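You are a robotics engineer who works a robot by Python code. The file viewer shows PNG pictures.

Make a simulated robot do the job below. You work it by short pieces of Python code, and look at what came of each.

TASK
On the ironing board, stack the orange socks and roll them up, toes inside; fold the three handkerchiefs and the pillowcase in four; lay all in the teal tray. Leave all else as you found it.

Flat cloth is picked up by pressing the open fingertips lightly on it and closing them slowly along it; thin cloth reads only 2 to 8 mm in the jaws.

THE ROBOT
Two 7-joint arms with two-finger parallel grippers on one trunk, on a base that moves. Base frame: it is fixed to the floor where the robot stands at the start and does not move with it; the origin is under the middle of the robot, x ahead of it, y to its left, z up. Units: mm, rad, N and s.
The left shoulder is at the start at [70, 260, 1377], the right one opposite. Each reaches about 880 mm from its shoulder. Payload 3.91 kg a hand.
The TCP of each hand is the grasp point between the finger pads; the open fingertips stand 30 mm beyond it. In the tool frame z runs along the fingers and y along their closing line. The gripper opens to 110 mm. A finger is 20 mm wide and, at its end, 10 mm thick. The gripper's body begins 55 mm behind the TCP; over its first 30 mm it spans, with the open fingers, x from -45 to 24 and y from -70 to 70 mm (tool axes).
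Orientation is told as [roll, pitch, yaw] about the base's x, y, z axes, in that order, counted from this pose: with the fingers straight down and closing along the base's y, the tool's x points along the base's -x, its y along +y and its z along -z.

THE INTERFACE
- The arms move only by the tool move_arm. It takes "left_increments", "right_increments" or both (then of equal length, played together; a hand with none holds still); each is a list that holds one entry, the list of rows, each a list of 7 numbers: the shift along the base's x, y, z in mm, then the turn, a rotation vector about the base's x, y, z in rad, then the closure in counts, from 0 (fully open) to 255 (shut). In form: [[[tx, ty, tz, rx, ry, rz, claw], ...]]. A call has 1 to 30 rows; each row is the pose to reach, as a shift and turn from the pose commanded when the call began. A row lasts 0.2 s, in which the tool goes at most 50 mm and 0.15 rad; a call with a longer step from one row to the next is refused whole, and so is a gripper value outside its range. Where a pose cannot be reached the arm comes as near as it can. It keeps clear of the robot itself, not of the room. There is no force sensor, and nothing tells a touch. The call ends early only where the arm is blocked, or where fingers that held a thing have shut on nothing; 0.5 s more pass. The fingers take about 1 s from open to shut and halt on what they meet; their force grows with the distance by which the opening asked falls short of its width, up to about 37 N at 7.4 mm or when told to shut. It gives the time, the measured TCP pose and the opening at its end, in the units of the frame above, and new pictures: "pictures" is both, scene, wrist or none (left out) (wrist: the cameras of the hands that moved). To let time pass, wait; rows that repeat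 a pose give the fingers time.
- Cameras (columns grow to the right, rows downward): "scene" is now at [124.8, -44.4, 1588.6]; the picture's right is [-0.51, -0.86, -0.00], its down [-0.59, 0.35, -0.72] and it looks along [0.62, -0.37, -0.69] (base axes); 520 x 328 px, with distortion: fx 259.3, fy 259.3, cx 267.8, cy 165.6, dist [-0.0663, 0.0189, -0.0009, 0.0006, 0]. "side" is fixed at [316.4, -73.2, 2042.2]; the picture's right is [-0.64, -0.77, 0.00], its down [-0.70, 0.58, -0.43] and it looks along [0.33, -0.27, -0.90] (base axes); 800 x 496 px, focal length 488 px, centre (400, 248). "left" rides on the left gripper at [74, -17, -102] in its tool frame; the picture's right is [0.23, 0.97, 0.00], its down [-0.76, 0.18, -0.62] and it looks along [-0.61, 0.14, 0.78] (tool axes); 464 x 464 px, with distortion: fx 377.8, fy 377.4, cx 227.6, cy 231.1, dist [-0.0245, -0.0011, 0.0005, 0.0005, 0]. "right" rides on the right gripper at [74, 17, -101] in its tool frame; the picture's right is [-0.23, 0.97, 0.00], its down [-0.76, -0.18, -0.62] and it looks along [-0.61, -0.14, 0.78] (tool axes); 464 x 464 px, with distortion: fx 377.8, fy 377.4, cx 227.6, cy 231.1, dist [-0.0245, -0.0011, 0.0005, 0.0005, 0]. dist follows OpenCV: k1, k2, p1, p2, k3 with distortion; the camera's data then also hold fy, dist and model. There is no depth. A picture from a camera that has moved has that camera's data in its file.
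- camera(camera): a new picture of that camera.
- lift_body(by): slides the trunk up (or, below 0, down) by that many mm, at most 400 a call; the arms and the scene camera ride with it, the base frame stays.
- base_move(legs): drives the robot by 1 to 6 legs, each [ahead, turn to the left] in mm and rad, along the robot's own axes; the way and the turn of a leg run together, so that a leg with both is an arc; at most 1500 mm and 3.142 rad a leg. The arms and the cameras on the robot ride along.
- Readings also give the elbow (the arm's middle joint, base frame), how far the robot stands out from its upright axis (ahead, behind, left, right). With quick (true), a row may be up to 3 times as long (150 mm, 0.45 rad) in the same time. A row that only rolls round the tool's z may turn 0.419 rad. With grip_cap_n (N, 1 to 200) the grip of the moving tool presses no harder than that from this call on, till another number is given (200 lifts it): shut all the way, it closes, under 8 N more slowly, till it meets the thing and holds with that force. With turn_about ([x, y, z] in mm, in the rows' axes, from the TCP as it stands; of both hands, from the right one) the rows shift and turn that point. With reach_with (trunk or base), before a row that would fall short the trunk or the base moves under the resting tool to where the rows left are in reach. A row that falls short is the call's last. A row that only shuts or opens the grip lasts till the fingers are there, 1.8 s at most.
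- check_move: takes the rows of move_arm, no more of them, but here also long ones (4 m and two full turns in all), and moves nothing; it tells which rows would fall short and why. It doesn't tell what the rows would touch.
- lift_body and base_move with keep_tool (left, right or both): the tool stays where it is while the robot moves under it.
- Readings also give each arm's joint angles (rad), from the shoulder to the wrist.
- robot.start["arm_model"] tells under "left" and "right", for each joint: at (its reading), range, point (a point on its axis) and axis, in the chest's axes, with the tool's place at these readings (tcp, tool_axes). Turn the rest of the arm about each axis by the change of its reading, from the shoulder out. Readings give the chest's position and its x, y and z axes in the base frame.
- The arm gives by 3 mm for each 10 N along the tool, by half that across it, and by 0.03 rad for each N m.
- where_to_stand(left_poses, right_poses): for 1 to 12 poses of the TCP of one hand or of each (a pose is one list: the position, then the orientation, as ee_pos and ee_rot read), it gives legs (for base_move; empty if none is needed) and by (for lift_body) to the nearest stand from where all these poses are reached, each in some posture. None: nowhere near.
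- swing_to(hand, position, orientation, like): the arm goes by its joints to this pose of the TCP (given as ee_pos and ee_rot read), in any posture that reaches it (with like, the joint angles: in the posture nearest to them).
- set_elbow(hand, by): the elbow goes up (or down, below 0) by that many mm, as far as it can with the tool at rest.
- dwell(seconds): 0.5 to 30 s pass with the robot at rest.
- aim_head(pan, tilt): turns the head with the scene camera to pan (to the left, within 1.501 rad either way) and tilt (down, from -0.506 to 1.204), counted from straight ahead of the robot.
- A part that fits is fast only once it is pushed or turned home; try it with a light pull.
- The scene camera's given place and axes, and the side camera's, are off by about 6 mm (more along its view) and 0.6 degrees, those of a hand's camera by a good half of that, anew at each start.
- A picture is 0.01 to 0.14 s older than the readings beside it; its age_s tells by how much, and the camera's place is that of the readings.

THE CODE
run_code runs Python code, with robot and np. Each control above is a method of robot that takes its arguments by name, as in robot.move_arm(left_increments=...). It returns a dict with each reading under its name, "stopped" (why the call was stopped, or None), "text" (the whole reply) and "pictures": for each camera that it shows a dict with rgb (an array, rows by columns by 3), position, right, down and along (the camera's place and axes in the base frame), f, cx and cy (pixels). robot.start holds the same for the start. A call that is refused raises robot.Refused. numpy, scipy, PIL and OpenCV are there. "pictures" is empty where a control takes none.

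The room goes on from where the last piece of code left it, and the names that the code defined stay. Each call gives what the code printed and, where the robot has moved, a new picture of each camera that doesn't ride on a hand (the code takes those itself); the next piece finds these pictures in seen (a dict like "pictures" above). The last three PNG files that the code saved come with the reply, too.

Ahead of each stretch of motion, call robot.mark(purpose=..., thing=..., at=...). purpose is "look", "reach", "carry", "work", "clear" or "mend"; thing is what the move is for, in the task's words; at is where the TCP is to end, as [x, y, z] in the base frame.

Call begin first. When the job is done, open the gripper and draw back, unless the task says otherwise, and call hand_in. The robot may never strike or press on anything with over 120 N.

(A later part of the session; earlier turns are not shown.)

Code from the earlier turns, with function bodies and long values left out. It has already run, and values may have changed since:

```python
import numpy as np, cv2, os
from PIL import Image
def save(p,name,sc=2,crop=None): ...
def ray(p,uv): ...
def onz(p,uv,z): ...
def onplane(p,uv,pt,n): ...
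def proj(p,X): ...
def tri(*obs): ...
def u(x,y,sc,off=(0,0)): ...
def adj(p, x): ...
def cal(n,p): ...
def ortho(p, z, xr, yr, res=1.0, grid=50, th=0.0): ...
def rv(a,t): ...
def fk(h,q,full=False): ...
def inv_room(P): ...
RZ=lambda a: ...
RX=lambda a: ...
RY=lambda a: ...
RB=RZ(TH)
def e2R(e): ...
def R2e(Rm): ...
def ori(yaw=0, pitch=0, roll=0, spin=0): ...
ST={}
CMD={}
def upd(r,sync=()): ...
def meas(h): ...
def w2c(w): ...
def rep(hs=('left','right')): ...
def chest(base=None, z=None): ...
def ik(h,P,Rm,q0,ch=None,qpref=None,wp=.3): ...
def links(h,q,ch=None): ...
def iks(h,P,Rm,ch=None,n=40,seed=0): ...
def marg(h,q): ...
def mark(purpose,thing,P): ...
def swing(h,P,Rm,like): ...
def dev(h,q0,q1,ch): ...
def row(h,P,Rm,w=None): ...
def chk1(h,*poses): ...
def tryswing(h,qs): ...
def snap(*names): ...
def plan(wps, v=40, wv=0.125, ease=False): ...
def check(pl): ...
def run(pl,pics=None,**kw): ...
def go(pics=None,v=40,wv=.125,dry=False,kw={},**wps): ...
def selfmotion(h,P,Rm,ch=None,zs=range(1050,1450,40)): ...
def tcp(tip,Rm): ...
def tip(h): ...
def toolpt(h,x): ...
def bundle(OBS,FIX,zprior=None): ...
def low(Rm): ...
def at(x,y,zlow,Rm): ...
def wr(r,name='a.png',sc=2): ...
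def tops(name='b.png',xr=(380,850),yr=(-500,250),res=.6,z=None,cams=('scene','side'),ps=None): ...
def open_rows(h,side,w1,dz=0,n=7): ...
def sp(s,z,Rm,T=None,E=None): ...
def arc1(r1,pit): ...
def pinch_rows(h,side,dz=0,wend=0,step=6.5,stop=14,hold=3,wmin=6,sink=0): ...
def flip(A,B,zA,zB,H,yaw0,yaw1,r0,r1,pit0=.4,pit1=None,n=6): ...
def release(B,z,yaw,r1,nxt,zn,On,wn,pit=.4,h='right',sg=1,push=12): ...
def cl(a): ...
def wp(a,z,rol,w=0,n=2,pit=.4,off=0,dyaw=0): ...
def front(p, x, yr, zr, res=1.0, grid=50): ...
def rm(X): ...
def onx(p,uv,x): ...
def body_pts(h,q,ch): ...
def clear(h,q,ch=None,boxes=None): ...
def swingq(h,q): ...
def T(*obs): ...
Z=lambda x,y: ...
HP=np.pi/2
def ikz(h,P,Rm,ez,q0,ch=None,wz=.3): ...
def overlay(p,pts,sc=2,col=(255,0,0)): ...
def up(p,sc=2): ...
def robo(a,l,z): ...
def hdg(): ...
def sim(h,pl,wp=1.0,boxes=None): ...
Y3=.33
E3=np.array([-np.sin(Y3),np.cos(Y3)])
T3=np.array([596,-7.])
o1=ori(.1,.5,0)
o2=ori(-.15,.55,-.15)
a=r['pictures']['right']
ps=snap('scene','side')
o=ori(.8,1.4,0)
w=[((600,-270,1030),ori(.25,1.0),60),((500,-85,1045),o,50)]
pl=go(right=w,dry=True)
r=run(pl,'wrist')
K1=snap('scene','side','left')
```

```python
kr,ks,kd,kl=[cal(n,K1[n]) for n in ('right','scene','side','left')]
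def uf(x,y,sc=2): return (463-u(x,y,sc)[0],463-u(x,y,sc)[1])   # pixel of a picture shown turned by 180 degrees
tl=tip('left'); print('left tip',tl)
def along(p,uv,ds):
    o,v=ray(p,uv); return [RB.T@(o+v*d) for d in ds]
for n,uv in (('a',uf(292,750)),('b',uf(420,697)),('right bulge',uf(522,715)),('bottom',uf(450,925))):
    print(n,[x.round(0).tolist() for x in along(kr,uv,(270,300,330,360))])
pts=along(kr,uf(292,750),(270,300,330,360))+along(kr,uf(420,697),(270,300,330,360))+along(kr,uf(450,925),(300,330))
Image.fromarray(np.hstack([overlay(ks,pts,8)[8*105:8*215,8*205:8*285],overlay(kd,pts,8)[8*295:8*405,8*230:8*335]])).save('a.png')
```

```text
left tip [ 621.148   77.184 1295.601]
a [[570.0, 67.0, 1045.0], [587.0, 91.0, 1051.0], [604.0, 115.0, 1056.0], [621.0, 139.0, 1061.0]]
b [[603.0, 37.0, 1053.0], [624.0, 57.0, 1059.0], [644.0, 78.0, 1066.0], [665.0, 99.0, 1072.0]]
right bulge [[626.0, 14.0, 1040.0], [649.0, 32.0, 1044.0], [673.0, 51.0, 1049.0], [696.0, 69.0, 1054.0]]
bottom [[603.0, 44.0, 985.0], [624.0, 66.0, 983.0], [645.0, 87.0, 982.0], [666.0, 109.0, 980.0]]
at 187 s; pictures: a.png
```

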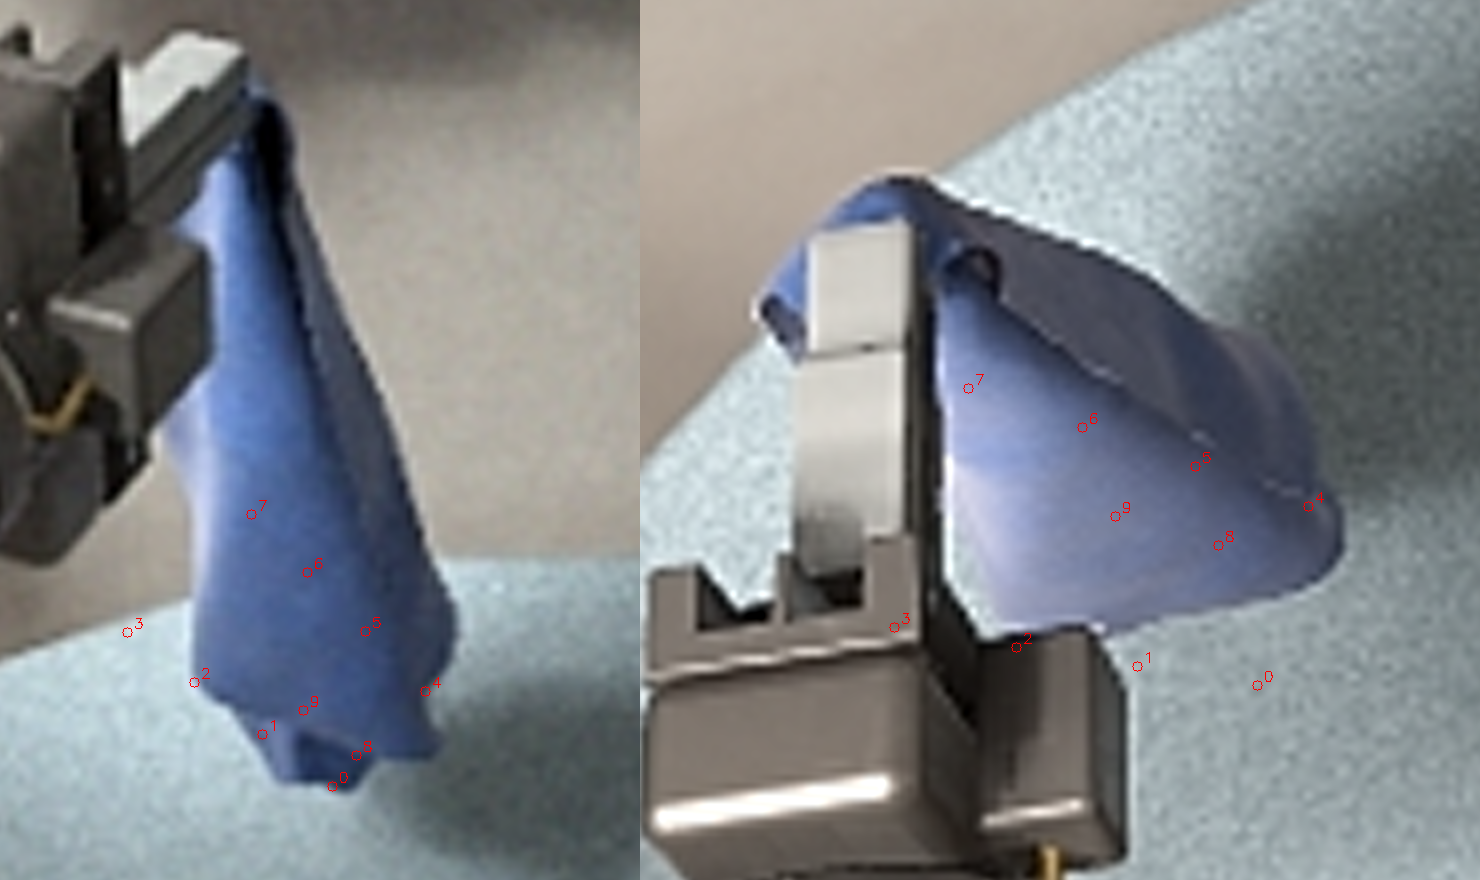

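```python
OLh=ori(-.4,1.3,0,HP)
BOXB={'board':((430,-660,855),(806,450,881)),'iron':((485,-610,880),(795,-465,1030)),'rail':((770,-720,1368),(870,290,1398)),'wall':((866,-1000,0),(900,1000,2500)),'coat':((640,330,1090),(870,700,1800))}
wl=[(tcp((575,-30,1270),OLh),OLh,0),(tcp((572,-40,1215),OLh),OLh,0),(tcp((590,20,1130),OLh),OLh,0),(tcp((622,110,1050),OLh),OLh,0),(tcp((650,190,1010),OLh),OLh,0)]
o=ori(.2,.7)
wr_=[((490,-190,1050),ori(.5,1.1),40),((510,-230,1030),o,40)]
pl=go(left=wl,right=wr_,dry=True,v=30); _=sim('left',pl,boxes=BOXB); _=sim('right',pl,boxes=BOXB)
```

```text
21 rows: left hand would fall short: row 17, 18, 19, 20, 21 (row 17: joint 3, 5 at its end (1 is at the shoulder); short by 23.0 mm and 0.0 rad; another posture of the arm reaches the last pose; with reach_with the robot looks for a place from which the rows are in reach)
left model end q [ 1.33  0.17 -2.56  1.84 -1.46 -1.93  2.3 ] err 60.4 clear {'board': 96, 'iron': 447, 'rail': 160, 'wall': 237, 'coat': 83} elbow [ 490.  306. 1305.]
right model end q [ 0.67  0.85 -1.16  2.24 -0.89 -1.15  2.01] err 0.0 clear {'board': 100, 'iron': 159, 'rail': 338, 'wall': 323, 'coat': 427} elbow [ 303. -527. 1215.]
at 187 s; pictures: scene, side
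```

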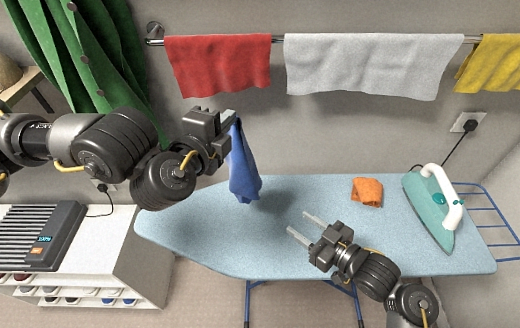

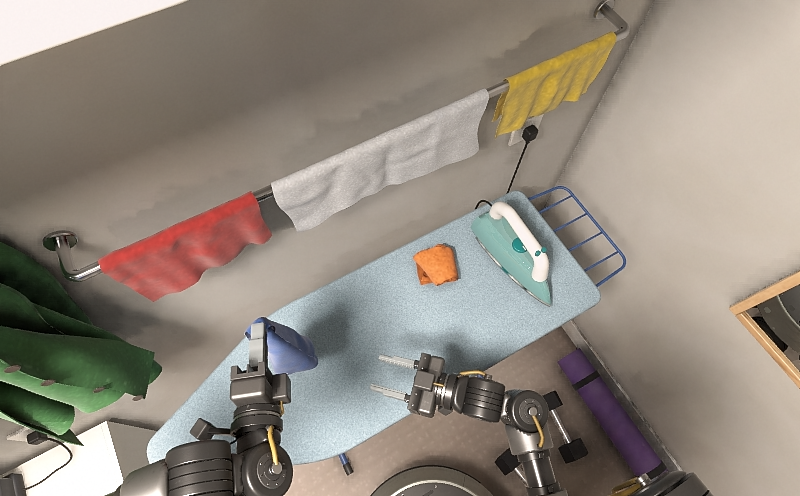

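```python
for yaw,pit in ((-.7,1.4),(-.5,1.5),(-.8,1.6)):
    o=ori(yaw,pit,0,HP); P=tcp((590,-40,1240),o); qq,e=ik('left',P,o,np.array(ST['left_joint angles']),wp=1); print(yaw,pit,qq.round(2),round(e,1),links('left',qq)[1].round(0))
    for ez in (1260,1200,1150,1110,1090):
        qq,e=ikz('left',P,o,ez,qq); print('   ',ez,qq.round(2),round(e,1),links('left',qq)[1].round(0))
```

```text
-0.7 1.4 [ 0.81  0.44 -1.29  2.23  0.28 -0.99 -0.84] 0.0 [ 394.  391. 1180.]
    1260 [ 1.11  0.46 -1.72  2.23  0.62 -1.   -0.77] 0.0 [ 445.  399. 1260.]
    1200 [ 0.88  0.46 -1.4   2.23  0.37 -0.99 -0.82] 0.0 [ 408.  397. 1200.]
    1150 [ 0.68  0.4  -1.12  2.23  0.14 -0.99 -0.87] 0.0 [ 370.  378. 1150.]
    1110 [ 0.52  0.29 -0.87  2.23 -0.09 -0.98 -0.92] 0.0 [ 332.  345. 1110.]
    1090 [ 0.43  0.21 -0.72  2.23 -0.23 -0.99 -0.96] 0.0 [ 309.  317. 1090.]
-0.5 1.5 [ 1.61  0.07 -2.    2.2  -1.11 -1.72  1.49] 0.0 [ 510.  256. 1421.]
    1260 [ 1.26  0.16 -1.56  2.22 -1.47 -1.77  1.32] 19.4 [ 491.  285. 1304.]
    1200 [ 1.16  0.17 -1.43  2.24 -1.47 -1.77  1.17] 31.8 [ 479.  289. 1273.]
    1150 [ 1.08  0.16 -1.32  2.26 -1.47 -1.76  1.04] 42.2 [ 467.  289. 1247.]
    1110 [ 1.    0.16 -1.22  2.28 -1.47 -1.74  0.92] 50.5 [ 456.  287. 1226.]
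    1090 [ 0.97  0.15 -1.16  2.29 -1.47 -1.73  0.86] 54.6 [ 449.  285. 1215.]
-0.8 1.6 [ 1.82 -0.23 -2.56  2.12 -1.37 -1.96  2.39] 0.1 [ 490.  155. 1486.]
    1260 [ 1.67 -0.09 -2.35  2.12 -1.47 -2.01  2.18] 58.3 [ 506.  202. 1434.]
    1200 [ 1.62 -0.05 -2.28  2.14 -1.47 -2.01  2.1 ] 74.3 [ 507.  214. 1420.]
    1150 [ 1.58 -0.02 -2.21  2.16 -1.47 -2.01  2.01] 87.6 [ 508.  225. 1406.]
    1110 [ 1.54  0.01 -2.15  2.18 -1.47 -2.01  1.93] 98.0 [ 508.  234. 1393.]
    1090 [ 1.52  0.02 -2.12  2.19 -1.47 -2.01  1.89] 103.2 [ 508.  239. 1385.]
at 187 s; pictures: none, as the robot has not moved
```

```python
for y0,y1 in ((-.85,-.7),(-.95,-.8)):
    oa=ori(y0,1.35,0,HP); ob=ori(y1,1.25,0,HP)
    wl=[(tcp((605,30,1285),oa),oa,0),(tcp((580,-45,1225),oa),oa,0),(tcp((592,15,1135),oa),oa,0),(tcp((622,105,1055),ob),ob,0),(tcp((650,185,1015),ob),ob,0)]
    wr_=[((490,-190,1050),ori(.5,1.2),40),((520,-240,1020),ori(.2,.9),40)]
    pl=go(left=wl,right=wr_,dry=True,v=30); qs=sim('left',pl,boxes=BOXB); _=sim('right',pl,boxes=BOXB)
    print(np.array(qs[::3]).round(2))
```

```text
21 rows: left hand would fall short: row 3, 4, 5, 6, 7, 8, 9, 10, 11, 12, 13, 14, 15, 16, 17, 18, 19, 20, 21 (row 3: joint 3, 5 at its end (1 is at the shoulder); short by 7.0 mm and 0.105 rad; another posture of the arm reaches the last pose; with reach_with the robot looks for a place from which the rows are in reach)
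left model end q [ 1.37  0.18 -2.56  1.99 -1.46 -2.    2.18] err 126.2 clear {'board': 118, 'iron': 448, 'rail': 146, 'wall': 236, 'coat': 89} elbow [ 493.  309. 1320.]
right model end q [-0.16  0.32 -0.14  2.19 -0.36 -1.02  0.53] err 0.0 clear {'board': 94, 'iron': 144, 'rail': 375, 'wall': 310, 'coat': 419} elbow [  97. -377. 1060.]
[[ 1.97  0.17 -2.22  2.4  -1.38 -1.49  2.07]
 [ 2.06 -0.12 -2.56  2.41 -1.46 -1.74  2.51]
 [ 2.01 -0.26 -2.56  2.34 -1.46 -1.75  2.54]
 [ 1.86 -0.3  -2.56  2.23 -1.46 -1.77  2.47]
 [ 1.63 -0.12 -2.56  2.17 -1.46 -1.92  2.28]
 [ 1.5   0.01 -2.56  2.1  -1.46 -1.91  2.21]
 [ 1.41  0.12 -2.56  2.03 -1.46 -1.96  2.18]]
21 rows: left hand would fall short: row 3, 4, 5, 6, 7, 8, 9, 10, 11, 12, 13, 14, 15, 16, 17, 18, 19, 20, 21 (row 3: joint 3, 5 at its end (1 is at the shoulder); short by 8.0 mm and 0.157 rad; another posture of the arm reaches the last pose; with reach_with the robot looks for a place from which the rows are in reach)
left model end q [ 1.39  0.18 -2.56  2.03 -1.46 -2.    2.14] err 148.9 clear {'board': 124, 'iron': 448, 'rail': 146, 'wall': 236, 'coat': 88} elbow [ 495.  306. 1326.]
right model end q [-0.16  0.32 -0.14  2.19 -0.36 -1.02  0.53] err 0.0 clear {'board': 94, 'iron': 144, 'rail': 375, 'wall': 310, 'coat': 419} elbow [  97. -377. 1060.]
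[[ 2.03  0.08 -2.34  2.39 -1.41 -1.52  2.24]
 [ 2.05 -0.11 -2.56  2.42 -1.46 -1.8   2.48]
 [ 2.   -0.24 -2.56  2.36 -1.46 -1.82  2.5 ]
 [ 1.85 -0.29 -2.56  2.25 -1.46 -1.83  2.44]
 [ 1.64 -0.12 -2.56  2.2  -1.46 -1.96  2.25]
 [ 1.5   0.01 -2.56  2.13 -1.46 -1.95  2.18]
 [ 1.41  0.12 -2.56  2.06 -1.46 -1.98  2.14]]
at 187 s; pictures: scene, side
```

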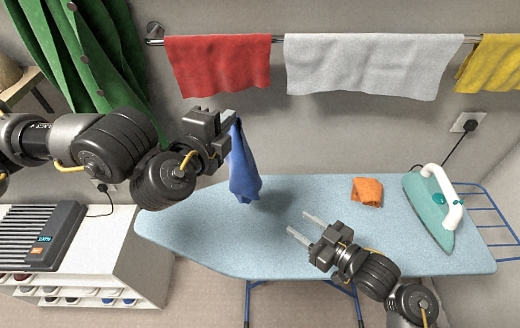

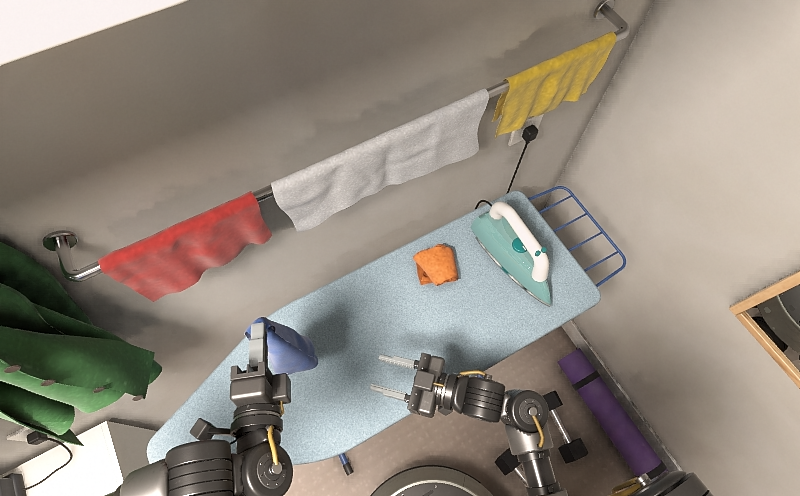

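```python
import inspect
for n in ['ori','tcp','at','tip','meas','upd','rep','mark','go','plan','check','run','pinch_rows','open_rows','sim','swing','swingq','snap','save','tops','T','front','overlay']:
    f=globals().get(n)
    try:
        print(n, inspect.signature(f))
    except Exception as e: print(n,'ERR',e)
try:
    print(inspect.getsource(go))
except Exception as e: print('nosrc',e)
ps=snap('scene','side','left','right')
print(type(ps), list(ps.keys()) if isinstance(ps,dict) else len(ps))
rep(('left','right'))
```

```text
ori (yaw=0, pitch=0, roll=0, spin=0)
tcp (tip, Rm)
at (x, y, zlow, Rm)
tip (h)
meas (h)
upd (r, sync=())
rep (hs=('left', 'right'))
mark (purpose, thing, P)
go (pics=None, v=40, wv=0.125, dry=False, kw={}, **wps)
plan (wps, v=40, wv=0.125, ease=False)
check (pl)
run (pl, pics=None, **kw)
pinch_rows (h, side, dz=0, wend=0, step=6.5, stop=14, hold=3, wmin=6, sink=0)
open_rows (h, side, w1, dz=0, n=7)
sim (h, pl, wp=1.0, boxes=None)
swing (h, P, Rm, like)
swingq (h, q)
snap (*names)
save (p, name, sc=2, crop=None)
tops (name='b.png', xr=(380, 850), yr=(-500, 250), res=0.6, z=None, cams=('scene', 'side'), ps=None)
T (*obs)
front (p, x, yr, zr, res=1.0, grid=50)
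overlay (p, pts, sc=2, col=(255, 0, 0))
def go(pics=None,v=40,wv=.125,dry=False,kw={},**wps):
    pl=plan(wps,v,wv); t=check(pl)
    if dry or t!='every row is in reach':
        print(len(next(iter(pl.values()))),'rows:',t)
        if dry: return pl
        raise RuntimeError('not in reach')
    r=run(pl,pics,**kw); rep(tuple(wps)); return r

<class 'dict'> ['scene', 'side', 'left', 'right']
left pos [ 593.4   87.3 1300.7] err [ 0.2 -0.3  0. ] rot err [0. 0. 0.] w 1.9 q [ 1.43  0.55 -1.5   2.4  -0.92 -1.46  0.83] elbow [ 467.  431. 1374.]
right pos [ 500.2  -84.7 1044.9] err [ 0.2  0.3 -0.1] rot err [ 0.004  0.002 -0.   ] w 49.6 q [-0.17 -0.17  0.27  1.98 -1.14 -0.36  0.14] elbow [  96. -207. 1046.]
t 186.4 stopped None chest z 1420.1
at 187 s; pictures: none, as the robot has not moved
```

```python
save(ps['scene'],'a.png',2); save(ps['side'],'b.png',2); save(ps['left'],'c.png',2)
```

```text
at 187 s; pictures: a.png, b.png, c.png
```

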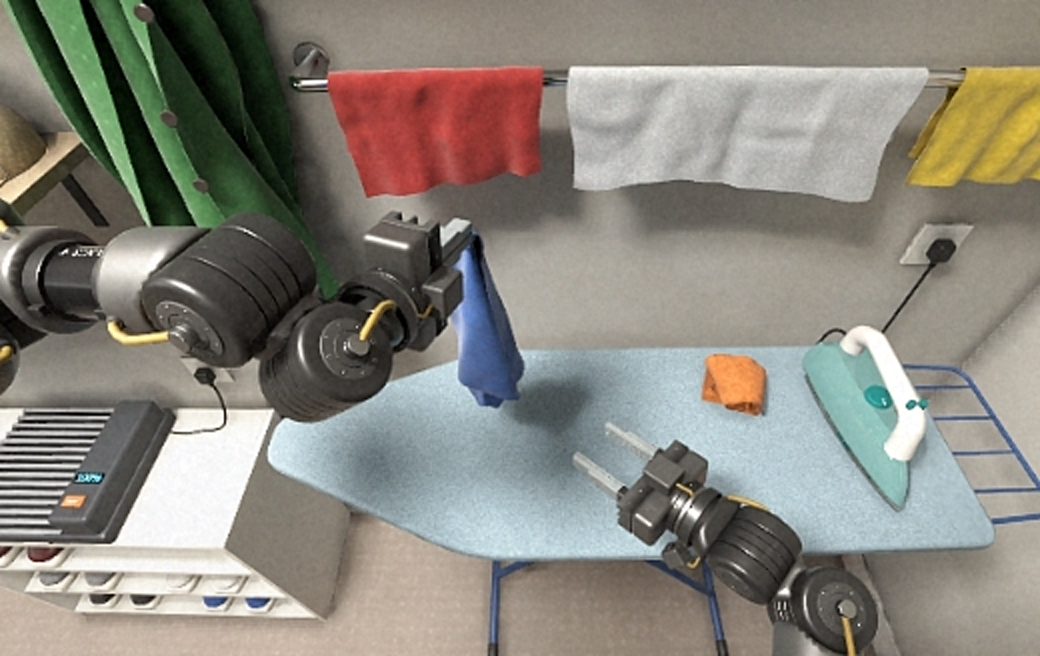

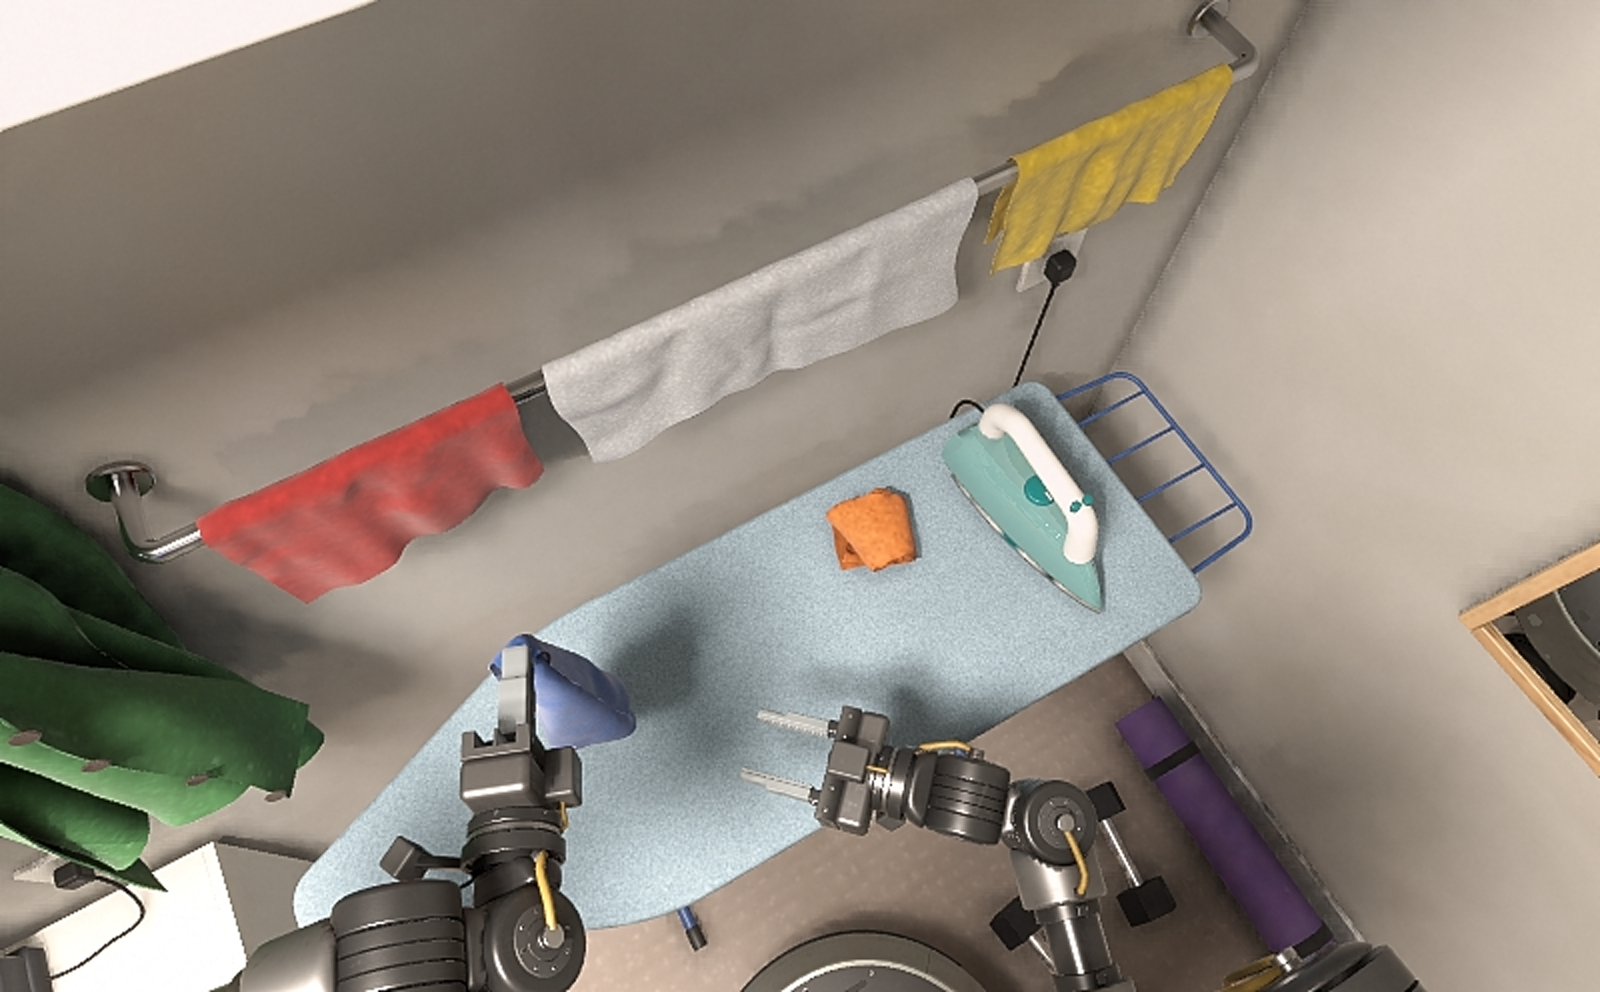

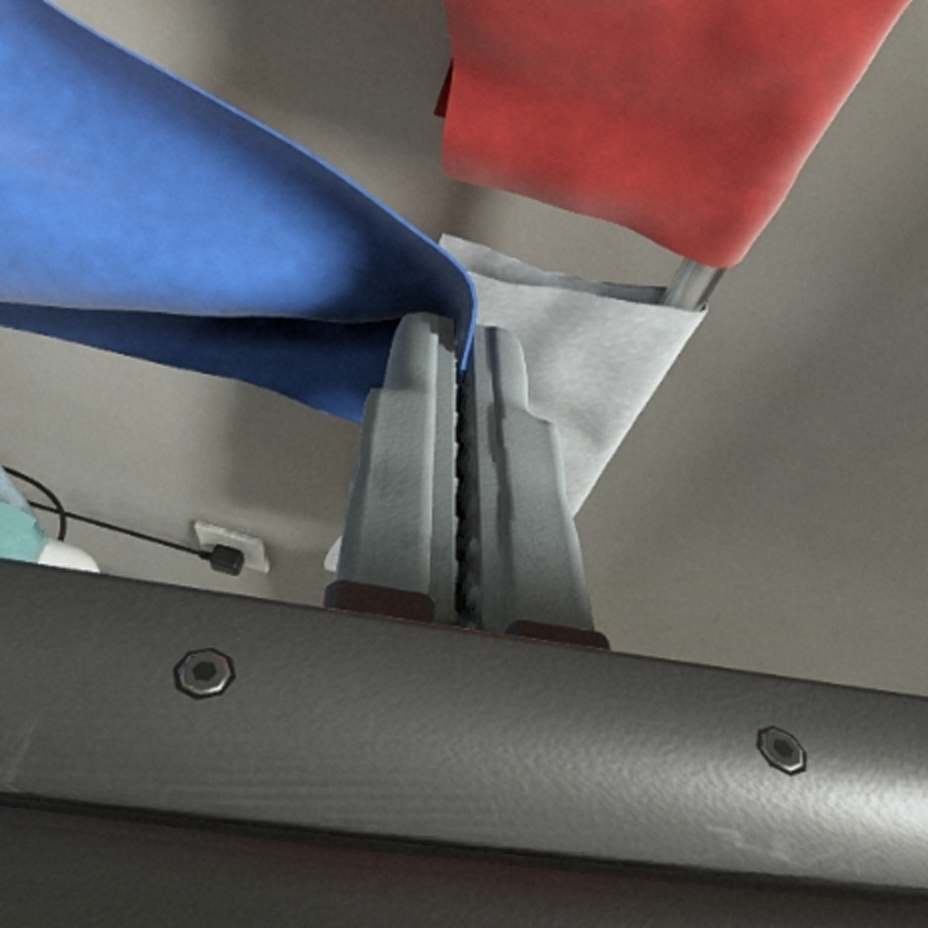

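```python
save(ps['right'],'a.png',2)
o=ori(-.7,1.4,0,HP)
for P in [tcp((590,-40,1240),o),tcp((590,0,1240),o)]:
    for ez in (1100,1150,1200):
        q,e=ikz('left',P,o,ez,[0.68,0.40,-1.12,2.23,0.14,-0.99,-0.87])
        print(P.round(),ez,q.round(2),round(e,1),round(marg('left',q),2),dev('left',np.array(ST['left_joint angles']),q,chest()))
```

```text
[ 567.  -21. 1245.] 1100 [ 0.48  0.26 -0.8   2.23 -0.16 -0.99 -0.94] 0.0 0.28 (np.float64(27.72130838377626), np.float64(590.957464321488))
[ 567.  -21. 1245.] 1150 [ 0.68  0.4  -1.12  2.23  0.14 -0.99 -0.87] 0.0 0.28 (np.float64(15.777130514627313), np.float64(590.957464321488))
[ 567.  -21. 1245.] 1200 [ 0.88  0.46 -1.4   2.23  0.37 -0.99 -0.82] 0.0 0.28 (np.float64(16.908196803414988), np.float64(590.957464321488))
[ 567.   19. 1245.] 1100 [ 0.44  0.32 -0.64  2.29 -0.4  -0.94 -0.76] 0.0 0.23 (np.float64(34.35279172825322), np.float64(590.957464321488))
[ 567.   19. 1245.] 1150 [ 0.63  0.49 -0.98  2.29 -0.06 -0.93 -0.74] 0.0 0.23 (np.float64(18.186985019262792), np.float64(590.957464321488))
[ 567.   19. 1245.] 1200 [ 0.83  0.57 -1.29  2.29  0.21 -0.93 -0.73] 0.0 0.23 (np.float64(13.094008112905879), np.float64(590.957464321488))
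at 187 s; pictures: a.png
```

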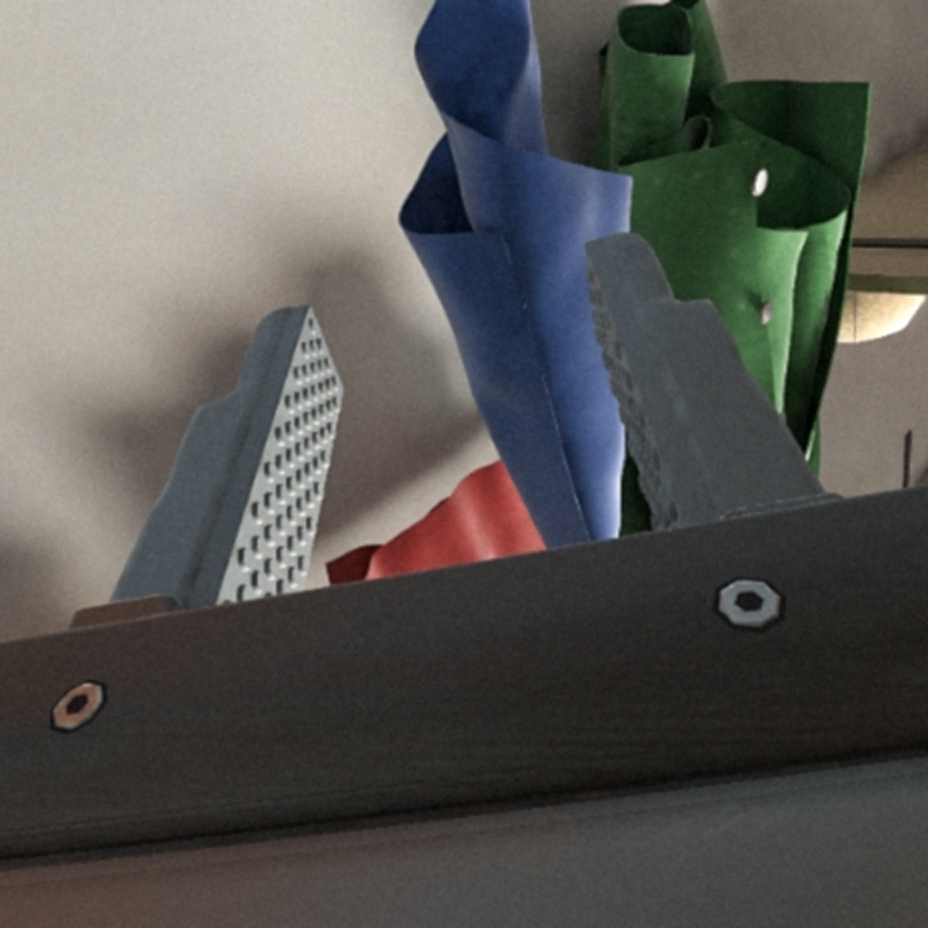

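```python
Pr=np.array([520,-215,1020.])
mark('reach','blue handkerchief',Pr)
go(right=[(Pr,ori(.3,.8),50)])
o=ori(-.7,1.4,0,HP); P=tcp((590,-30,1250),o)
q,e=ikz('left',P,o,1140,[0.68,0.40,-1.12,2.23,0.14,-0.99,-0.87]); print(q.round(2),e)
mark('carry','blue handkerchief',P)
r=swingq('left',q); rep(('left',))
```

```text
right pos [ 520. -215. 1020.] err [-0.  0.  0.] rot err [ 0.001 -0.003 -0.002] w 49.6 q [-0.04 -0.02  0.26  2.18 -1.22 -1.15  0.76] elbow [ 143. -263. 1040.]
t 188.8 stopped None chest z 1419.5
[ 0.64  0.39 -0.98  2.26 -0.05 -1.   -0.8 ] 1.5692120216021116e-13
Traceback (most recent call last):
  File "code90", line 8, in <module>
    r=swingq('left',q); rep(('left',))
  File "code62", line 3, in swingq
    c,A=chest();p,a=fk(h,q); return swing(h,A@p+c,A@a,q)
                                    ~~~~~^^^^^^^^^^^^^^^
  File "code13", line 4, in swing
    r=robot.swing_to(hand=h,position=(RB@np.array(P,float)).tolist(),orientation=R2e(RB@Rm).tolist(),like=[float(v) for v in like])
Refused: it found no way there; nothing moved
at 189 s; pictures: scene, side
```

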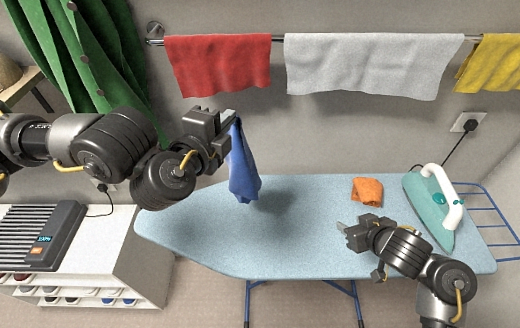

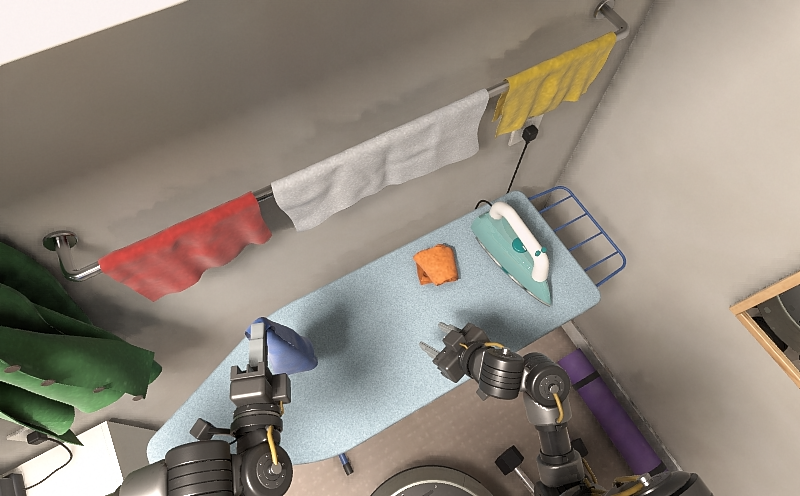

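```python
q0=np.array(ST['left_joint angles']); P0,R0_=meas('left')
print(q0)
q=q0.copy()
for ez in range(1374,1050,-30):
    q,e=ikz('left',P0,R0_,ez,q); print(ez,q.round(2),round(e,1),links('left',q)[1].round())
qt,_=ikz('left',P,o,1140,[0.68,0.40,-1.12,2.23,0.14,-0.99,-0.87])
for t in np.linspace(0,1,9):
    qq=q0+(qt-q0)*t; c,A=chest(); p,a=fk('left',qq); print(round(t,2),(A@p+c).round(),(A@a)[:,2].round(2),(A@a)[:,1].round(2),clear('left',qq,None,BOXB))
```

```text
[ 1.428  0.557 -1.503  2.396 -0.913 -1.457  0.817]
1374 [ 1.43  0.56 -1.5   2.39 -0.93 -1.46  0.84] 0.0 [ 466.  431. 1374.]
1344 [ 1.33  0.56 -1.36  2.4  -1.01 -1.45  0.79] 0.0 [ 461.  431. 1344.]
1314 [ 1.22  0.54 -1.22  2.4  -1.08 -1.44  0.74] 0.0 [ 454.  428. 1314.]
1284 [ 1.12  0.52 -1.08  2.4  -1.16 -1.43  0.69] 0.0 [ 447.  420. 1284.]
1254 [ 1.02  0.48 -0.94  2.4  -1.24 -1.42  0.63] 0.0 [ 438.  409. 1254.]
1224 [ 0.93  0.42 -0.79  2.4  -1.33 -1.41  0.58] 0.0 [ 428.  392. 1224.]
1194 [ 0.83  0.34 -0.63  2.41 -1.43 -1.4   0.51] 0.0 [ 416.  368. 1194.]
1164 [ 0.74  0.26 -0.48  2.41 -1.47 -1.38  0.37] 0.8 [ 400.  340. 1164.]
1134 [ 0.64  0.15 -0.31  2.41 -1.47 -1.36  0.16] 1.9 [ 378.  303. 1135.]
1104 [ 0.38 -0.39  0.21  2.4  -1.32 -1.28 -0.78] 0.0 [ 289.  120. 1104.]
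1074 [ 0.26 -0.25 -0.12  2.39 -0.42 -1.29 -1.4 ] 0.0 [ 254.  162. 1074.]
0.0 [ 591.   85. 1301.] [ 0.92 -0.34 -0.17] [ 0.16 -0.06  0.99] {'board': 360, 'iron': 578, 'rail': 146, 'wall': 236, 'coat': 115}
0.12 [ 581.   61. 1282.] [ 0.89 -0.39 -0.24] [ 0.21 -0.1   0.97] {'board': 347, 'iron': 552, 'rail': 161, 'wall': 246, 'coat': 117}
0.25 [ 571.   38. 1269.] [ 0.85 -0.45 -0.28] [ 0.25 -0.14  0.96] {'board': 337, 'iron': 525, 'rail': 176, 'wall': 256, 'coat': 123}
0.38 [ 563.   17. 1260.] [ 0.81 -0.51 -0.3 ] [ 0.26 -0.16  0.95] {'board': 331, 'iron': 502, 'rail': 189, 'wall': 265, 'coat': 132}
0.5 [ 556.    0. 1256.] [ 0.77 -0.56 -0.31] [ 0.26 -0.17  0.95] {'board': 309, 'iron': 484, 'rail': 197, 'wall': 272, 'coat': 144}
0.62 [ 553.  -12. 1255.] [ 0.74 -0.6  -0.29] [ 0.24 -0.16  0.96] {'board': 279, 'iron': 471, 'rail': 201, 'wall': 276, 'coat': 159}
0.75 [ 554.  -18. 1256.] [ 0.73 -0.63 -0.26] [ 0.21 -0.15  0.97] {'board': 252, 'iron': 465, 'rail': 201, 'wall': 277, 'coat': 177}
0.88 [ 559.  -18. 1256.] [ 0.73 -0.64 -0.22] [ 0.17 -0.13  0.98] {'board': 229, 'iron': 464, 'rail': 196, 'wall': 273, 'coat': 193}
1.0 [ 567.  -11. 1255.] [ 0.75 -0.63 -0.17] [ 0.13 -0.11  0.99] {'board': 210, 'iron': 471, 'rail': 190, 'wall': 265, 'coat': 207}
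at 189 s; pictures: none, as the robot has not moved
```

```python
rep(('left','right'))
for name,wp in {
 'a':[(tcp((590,-30,1250),ori(-.7,1.4,0,HP)),ori(-.7,1.4,0,HP),None)],
 'b':[(tcp((590,-30,1270),ori(-.9,1.4,0,HP)),ori(-.9,1.4,0,HP),None)],
 'c':[(tcp((590,-30,1250),ori(-1.0,1.3,0,HP)),ori(-1.0,1.3,0,HP),None)],
 'd':[(tcp((600,-30,1250),ori(-1.0,1.0,0,HP)),ori(-1.0,1.0,0,HP),None)],
 'e':[(tcp((590,-30,1250),ori(-1.0,1.3,0,HP-.4)),ori(-1.0,1.3,0,HP-.4),None)],
 'f':[(tcp((590,-30,1250),ori(-1.0,1.3,0,HP+.4)),ori(-1.0,1.3,0,HP+.4),None)],
 'g':[(tcp((590,-30,1250),ori(-.5,1.0,0,HP)),ori(-.5,1.0,0,HP),None)],
}.items():
    print(name,end=' '); pl=go(left=wp,dry=True); sim('left',pl,boxes=BOXB)
```

```text
left pos [ 592.9   88.  1300.8] err [-0.3  0.4  0.1] rot err [-0.    -0.     0.002] w 1.9 q [ 1.43  0.56 -1.5   2.4  -0.91 -1.46  0.82] elbow [ 466.  432. 1373.]
right pos [ 520. -215. 1020.] err [-0.  0.  0.] rot err [ 0.001 -0.003 -0.002] w 49.6 q [-0.04 -0.02  0.26  2.18 -1.22 -1.15  0.76] elbow [ 143. -263. 1040.]
t 188.8 stopped None chest z 1419.5
a 3 rows: every row is in reach
left model end q [ 2.   -0.32 -2.55  2.25 -1.39 -1.64  2.52] err 0.1 clear {'board': 314, 'iron': 471, 'rail': 158, 'wall': 244, 'coat': 84} elbow [ 461.  121. 1544.]
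b 5 rows: left hand would fall short: row 3, 4, 5 (row 3: joint 3, 5 at its end (1 is at the shoulder); short by 4.0 mm and 0.017 rad; another posture of the arm reaches the last pose; with reach_with the robot looks for a place from which the rows are in reach)
left model end q [ 2.01 -0.28 -2.56  2.31 -1.46 -1.8   2.55] err 33.9 clear {'board': 331, 'iron': 478, 'rail': 151, 'wall': 240, 'coat': 90} elbow [ 464.  134. 1550.]
c 6 rows: left hand would fall short: row 3, 4, 5, 6 (row 3: joint 3, 5 at its end (1 is at the shoulder); short by 13.0 mm and 0.087 rad; another posture of the arm reaches the last pose; with reach_with the robot looks for a place from which the rows are in reach)
left model end q [ 2.   -0.31 -2.56  2.35 -1.46 -1.79  2.52] err 65.4 clear {'board': 319, 'iron': 471, 'rail': 150, 'wall': 239, 'coat': 94} elbow [ 464.  127. 1543.]
d 7 rows: every row is in reach
left model end q [ 1.35  0.5  -1.25  2.1  -0.91 -0.52  0.28] err 0.0 clear {'board': 294, 'iron': 481, 'rail': 147, 'wall': 235, 'coat': 105} elbow [ 472.  412. 1352.]
e 6 rows: left hand would fall short: row 3, 4, 5, 6 (row 3: joint 3, 5 at its end (1 is at the shoulder); short by 17.0 mm and 0.122 rad; another posture of the arm reaches the last pose; with reach_with the robot looks for a place from which the rows are in reach)
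left model end q [ 2.   -0.31 -2.56  2.35 -1.46 -1.79  2.92] err 65.4 clear {'board': 320, 'iron': 465, 'rail': 149, 'wall': 237, 'coat': 95} elbow [ 464.  127. 1543.]
f 7 rows: left hand would fall short: row 4, 5, 6, 7 (row 4: joint 3, 5 at its end (1 is at the shoulder); short by 14.0 mm and 0.122 rad; another posture of the arm reaches the last pose; with reach_with the robot looks for a place from which the rows are in reach)
left model end q [ 2.   -0.31 -2.56  2.35 -1.46 -1.79  2.12] err 65.4 clear {'board': 313, 'iron': 479, 'rail': 150, 'wall': 239, 'coat': 90} elbow [ 464.  127. 1543.]
g 4 rows: every row is in reach
left model end q [ 0.88  0.15 -1.22  2.23  0.87 -1.75 -1.47] err 0.0 clear {'board': 248, 'iron': 476, 'rail': 152, 'wall': 239, 'coat': 130} elbow [ 430.  285. 1187.]
at 189 s; pictures: scene, side
```

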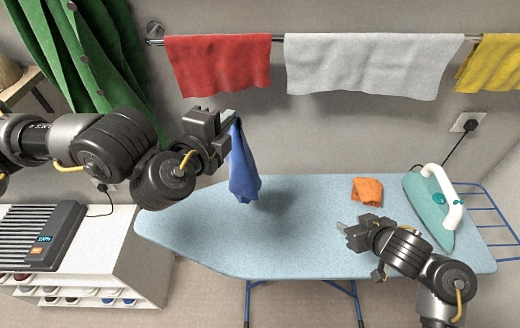

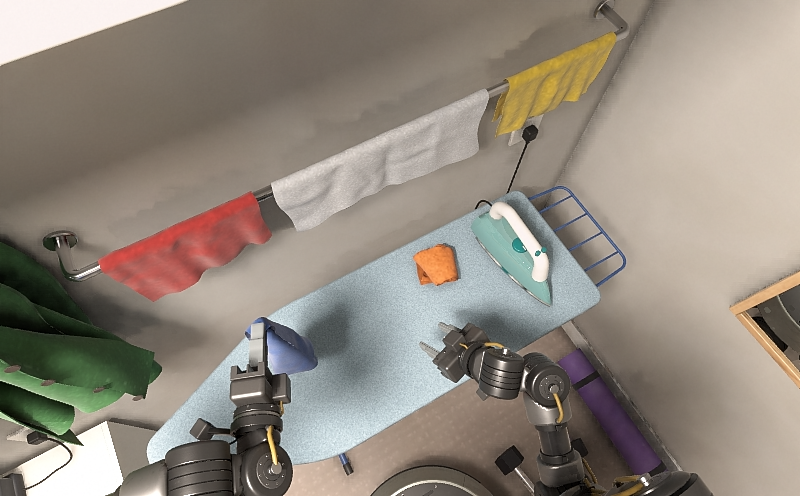

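```python
def W(t,o,w=None,n=None): return (tcp(t,o),o,w,n)
wp=[W((597,-25,1250),ori(-.95,1.0,0,HP)),W((592,15,1135),ori(-1.0,1.0,0,HP)),W((622,105,1055),ori(-1.1,1.0,0,HP)),W((650,185,1015),ori(-1.2,1.0,0,HP))]
pl=go(left=wp,dry=True); qs=sim('left',pl,boxes=BOXB)
for q in qs: print(q.round(2),links('left',q)[1].round())
```

```text
17 rows: every row is in reach
left model end q [ 0.97  0.84 -1.42  1.5  -0.44  0.28 -0.67] err 0.0 clear {'board': 101, 'iron': 473, 'rail': 147, 'wall': 164, 'coat': -7} elbow [ 362.  520. 1269.]
[ 1.45  0.53 -1.49  2.36 -0.88 -1.32  0.75] [ 471.  422. 1381.]
[ 1.46  0.51 -1.48  2.33 -0.85 -1.18  0.68] [ 475.  416. 1386.]
[ 1.47  0.51 -1.46  2.29 -0.82 -1.03  0.6 ] [ 476.  413. 1388.]
[ 1.47  0.5  -1.45  2.24 -0.81 -0.88  0.53] [ 477.  413. 1389.]
[ 1.47  0.51 -1.44  2.19 -0.8  -0.73  0.46] [ 476.  414. 1390.]
[ 1.47  0.52 -1.43  2.14 -0.8  -0.57  0.39] [ 474.  418. 1390.]
[ 1.42  0.54 -1.44  2.13 -0.75 -0.58  0.3 ] [ 469.  424. 1371.]
[ 1.32  0.57 -1.44  2.12 -0.67 -0.58  0.17] [ 457.  437. 1341.]
[ 1.22  0.62 -1.44  2.1  -0.58 -0.56  0.01] [ 439.  451. 1310.]
[ 1.13  0.66 -1.44  2.07 -0.5  -0.53 -0.12] [ 422.  464. 1288.]
[ 1.07  0.7  -1.43  2.03 -0.45 -0.45 -0.23] [ 406.  478. 1276.]
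[ 1.03  0.74 -1.42  1.96 -0.42 -0.34 -0.32] [ 391.  491. 1269.]
[ 1.    0.78 -1.42  1.89 -0.4  -0.22 -0.4 ] [ 380.  502. 1267.]
[ 0.98  0.81 -1.41  1.8  -0.39 -0.11 -0.47] [ 371.  510. 1265.]
[ 0.97  0.83 -1.41  1.71 -0.4   0.02 -0.54] [ 365.  516. 1266.]
[ 0.97  0.84 -1.41  1.61 -0.42  0.15 -0.6 ] [ 362.  519. 1267.]
[ 0.97  0.84 -1.42  1.5  -0.44  0.28 -0.67] [ 362.  520. 1269.]
at 189 s; pictures: scene, side
```

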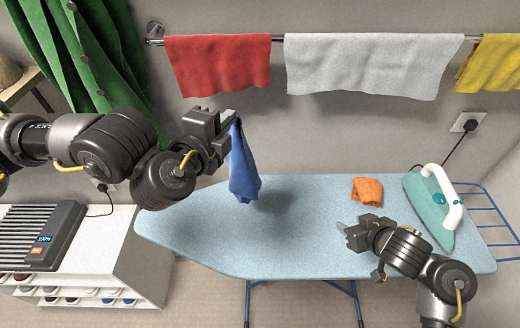

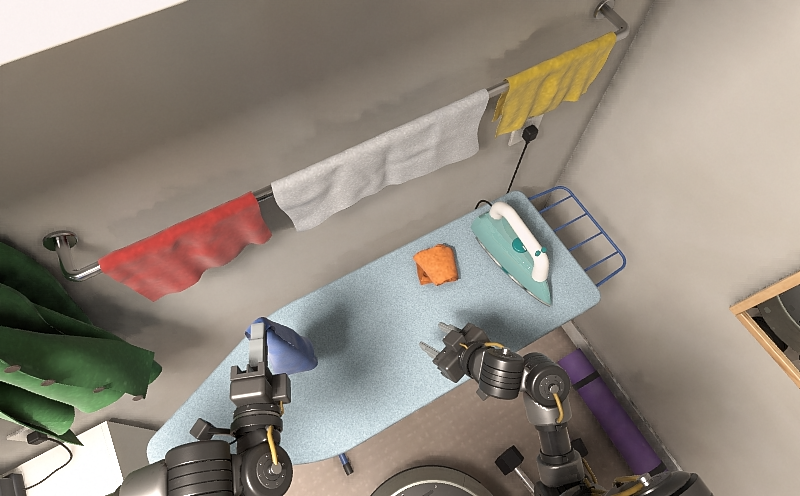

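```python
wp=[W((570,-35,1255),ori(-.85,.95,0,HP))]
wp2=[W((565,5,1140),ori(-.85,.95,0,HP)),W((595,80,1060),ori(-.85,.95,0,HP)),W((625,150,1015),ori(-.85,.95,0,HP))]
pl=go(left=wp+wp2,dry=True); qs=sim('left',pl,boxes=BOXB)
pl=go(left=wp,dry=True)
if check(pl)=='every row is in reach':
    mark('carry','blue handkerchief',wp[0][0])
    r=go(left=wp,pics='wrist')
    ps=snap('scene','side','right','left')
    save(ps['scene'],'a.png',3,(130,60,390,300)); save(ps['right'],'b.png',1.5); save(ps['left'],'c.png',1.5)
```

```text
16 rows: every row is in reach
left model end q [ 0.95  0.86 -1.54  1.84 -0.2  -0.32 -0.4 ] err 0.0 clear {'board': 102, 'iron': 466, 'rail': 154, 'wall': 222, 'coat': 28} elbow [ 352.  525. 1263.]
6 rows: every row is in reach
left pos [ 554.2  -16.6 1272.4] err [ 0.3  0.  -0.1] rot err [-0.002  0.001 -0.002] w 1.9 q [ 2.06  0.27 -2.16  2.24 -0.36 -0.67  0.84] elbow [ 468.  336. 1579.]
t 191.3 stopped None chest z 1420.1
at 194 s; pictures: scene, side, a.png, b.png, c.png
```

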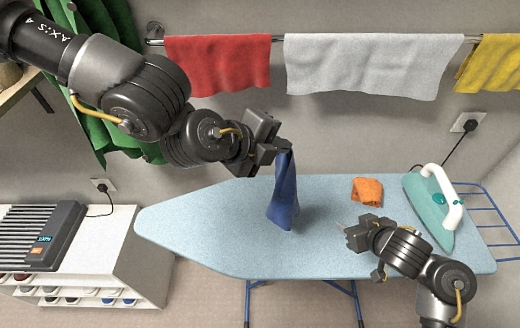

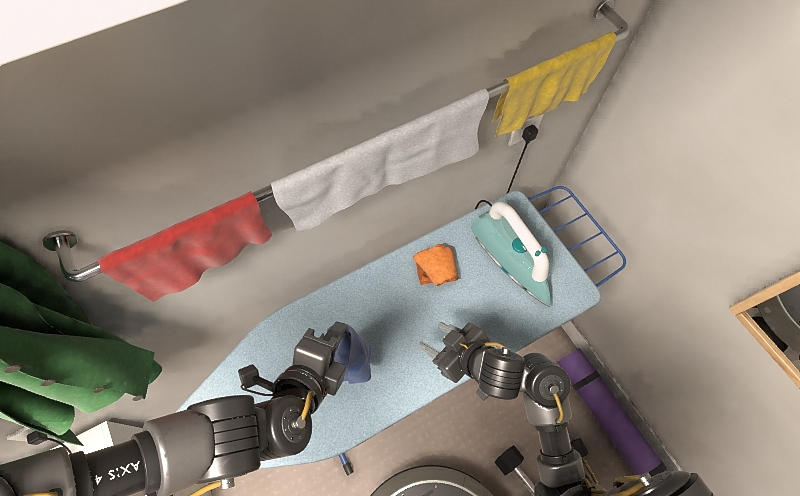

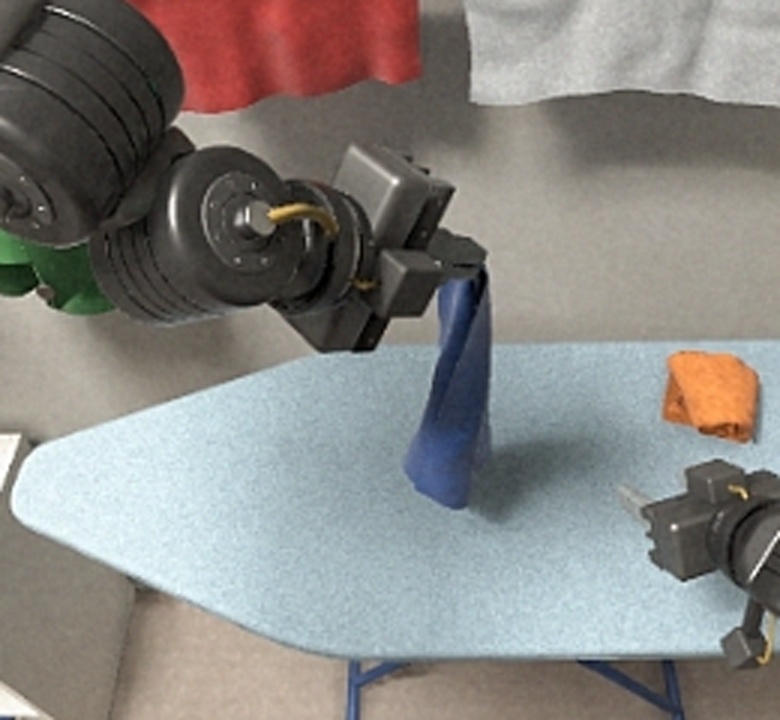

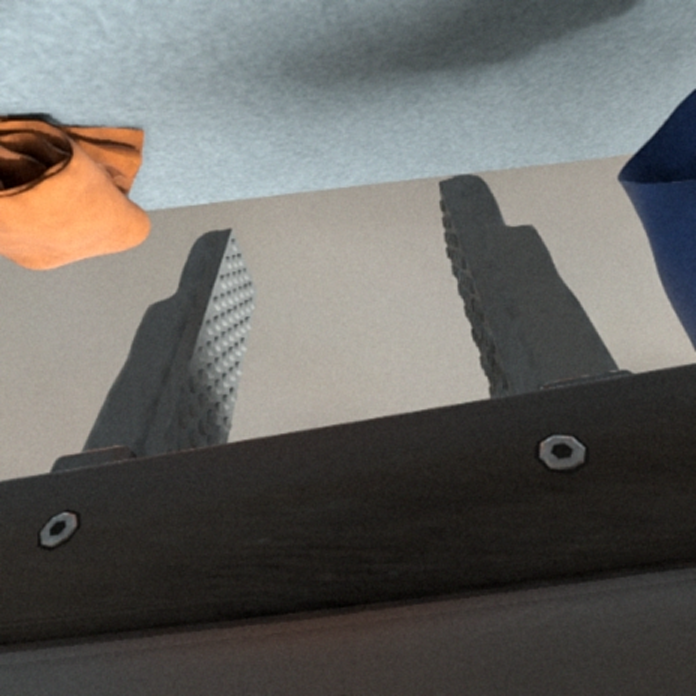

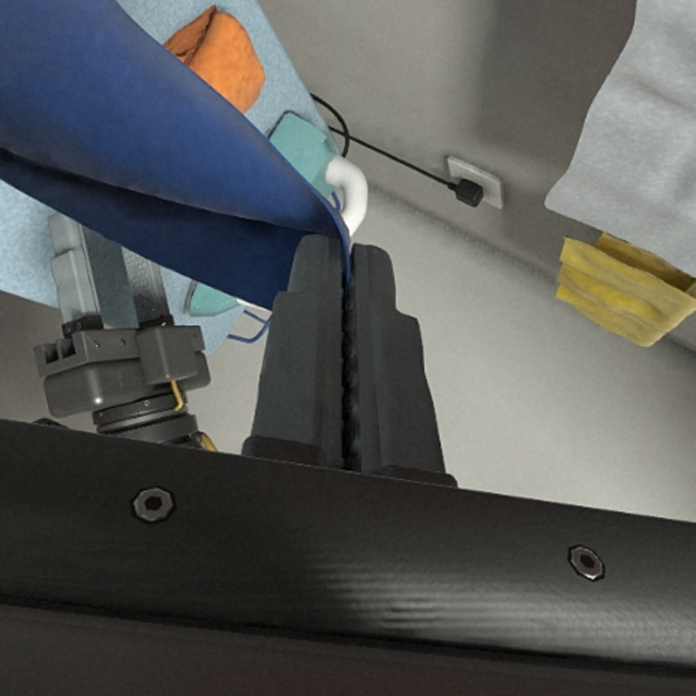

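```python
q=np.array(ST['left_joint angles']); P0,R0_=meas('left')
for ez in range(1579,1050,-50):
    q,e=ikz('left',P0,R0_,ez,q); print(ez,q.round(2),round(e,1),links('left',q)[1].round(),clear('left',q,None,BOXB)['coat'])
```

```text
1579 [ 2.06  0.28 -2.17  2.24 -0.36 -0.66  0.83] 0.0 [ 467.  336. 1579.] 115
1529 [ 1.9   0.36 -1.93  2.24 -0.59 -0.67  0.81] 0.0 [ 479.  362. 1529.] 102
1479 [ 1.75  0.4  -1.71  2.23 -0.8  -0.68  0.79] 0.0 [ 488.  374. 1479.] 94
1429 [ 1.59  0.4  -1.49  2.23 -1.01 -0.69  0.77] 0.0 [ 492.  376. 1429.] 90
1379 [ 1.43  0.38 -1.26  2.23 -1.21 -0.7   0.75] 0.0 [ 492.  368. 1379.] 89
1329 [ 1.28  0.31 -1.04  2.22 -1.44 -0.72  0.74] 0.0 [ 488.  348. 1329.] 93
1279 [ 1.21  0.3  -0.96  2.21 -1.47 -0.73  0.67] 10.3 [ 482.  345. 1305.] 99
1229 [ 1.14  0.3  -0.9   2.2  -1.47 -0.74  0.6 ] 21.8 [ 475.  344. 1285.] 106
1179 [ 1.08  0.29 -0.84  2.2  -1.47 -0.76  0.53] 33.3 [ 467.  342. 1265.] 115
1129 [ 1.02  0.27 -0.78  2.19 -1.47 -0.78  0.45] 44.9 [ 458.  338. 1245.] 124
1079 [ 0.96  0.26 -0.72  2.18 -1.47 -0.8   0.38] 56.5 [ 448.  333. 1225.] 134
at 194 s; pictures: none, as the robot has not moved
```

```python
pp=[snap('scene','side') for i in range(6)]
sc=np.mean([p['scene']['rgb'].astype(float) for p in pp],0); sd=np.mean([p['side']['rgb'].astype(float) for p in pp],0)
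def gam(im,g=.7): return (255*(np.clip(im,0,255)/255.)**g).astype(np.uint8)
save(gam(sc),'a.png',9,(250,130,320,240)); save(gam(sd),'b.png',10,(315,310,390,395))
```

```text
at 195 s; pictures: a.png, b.png
```

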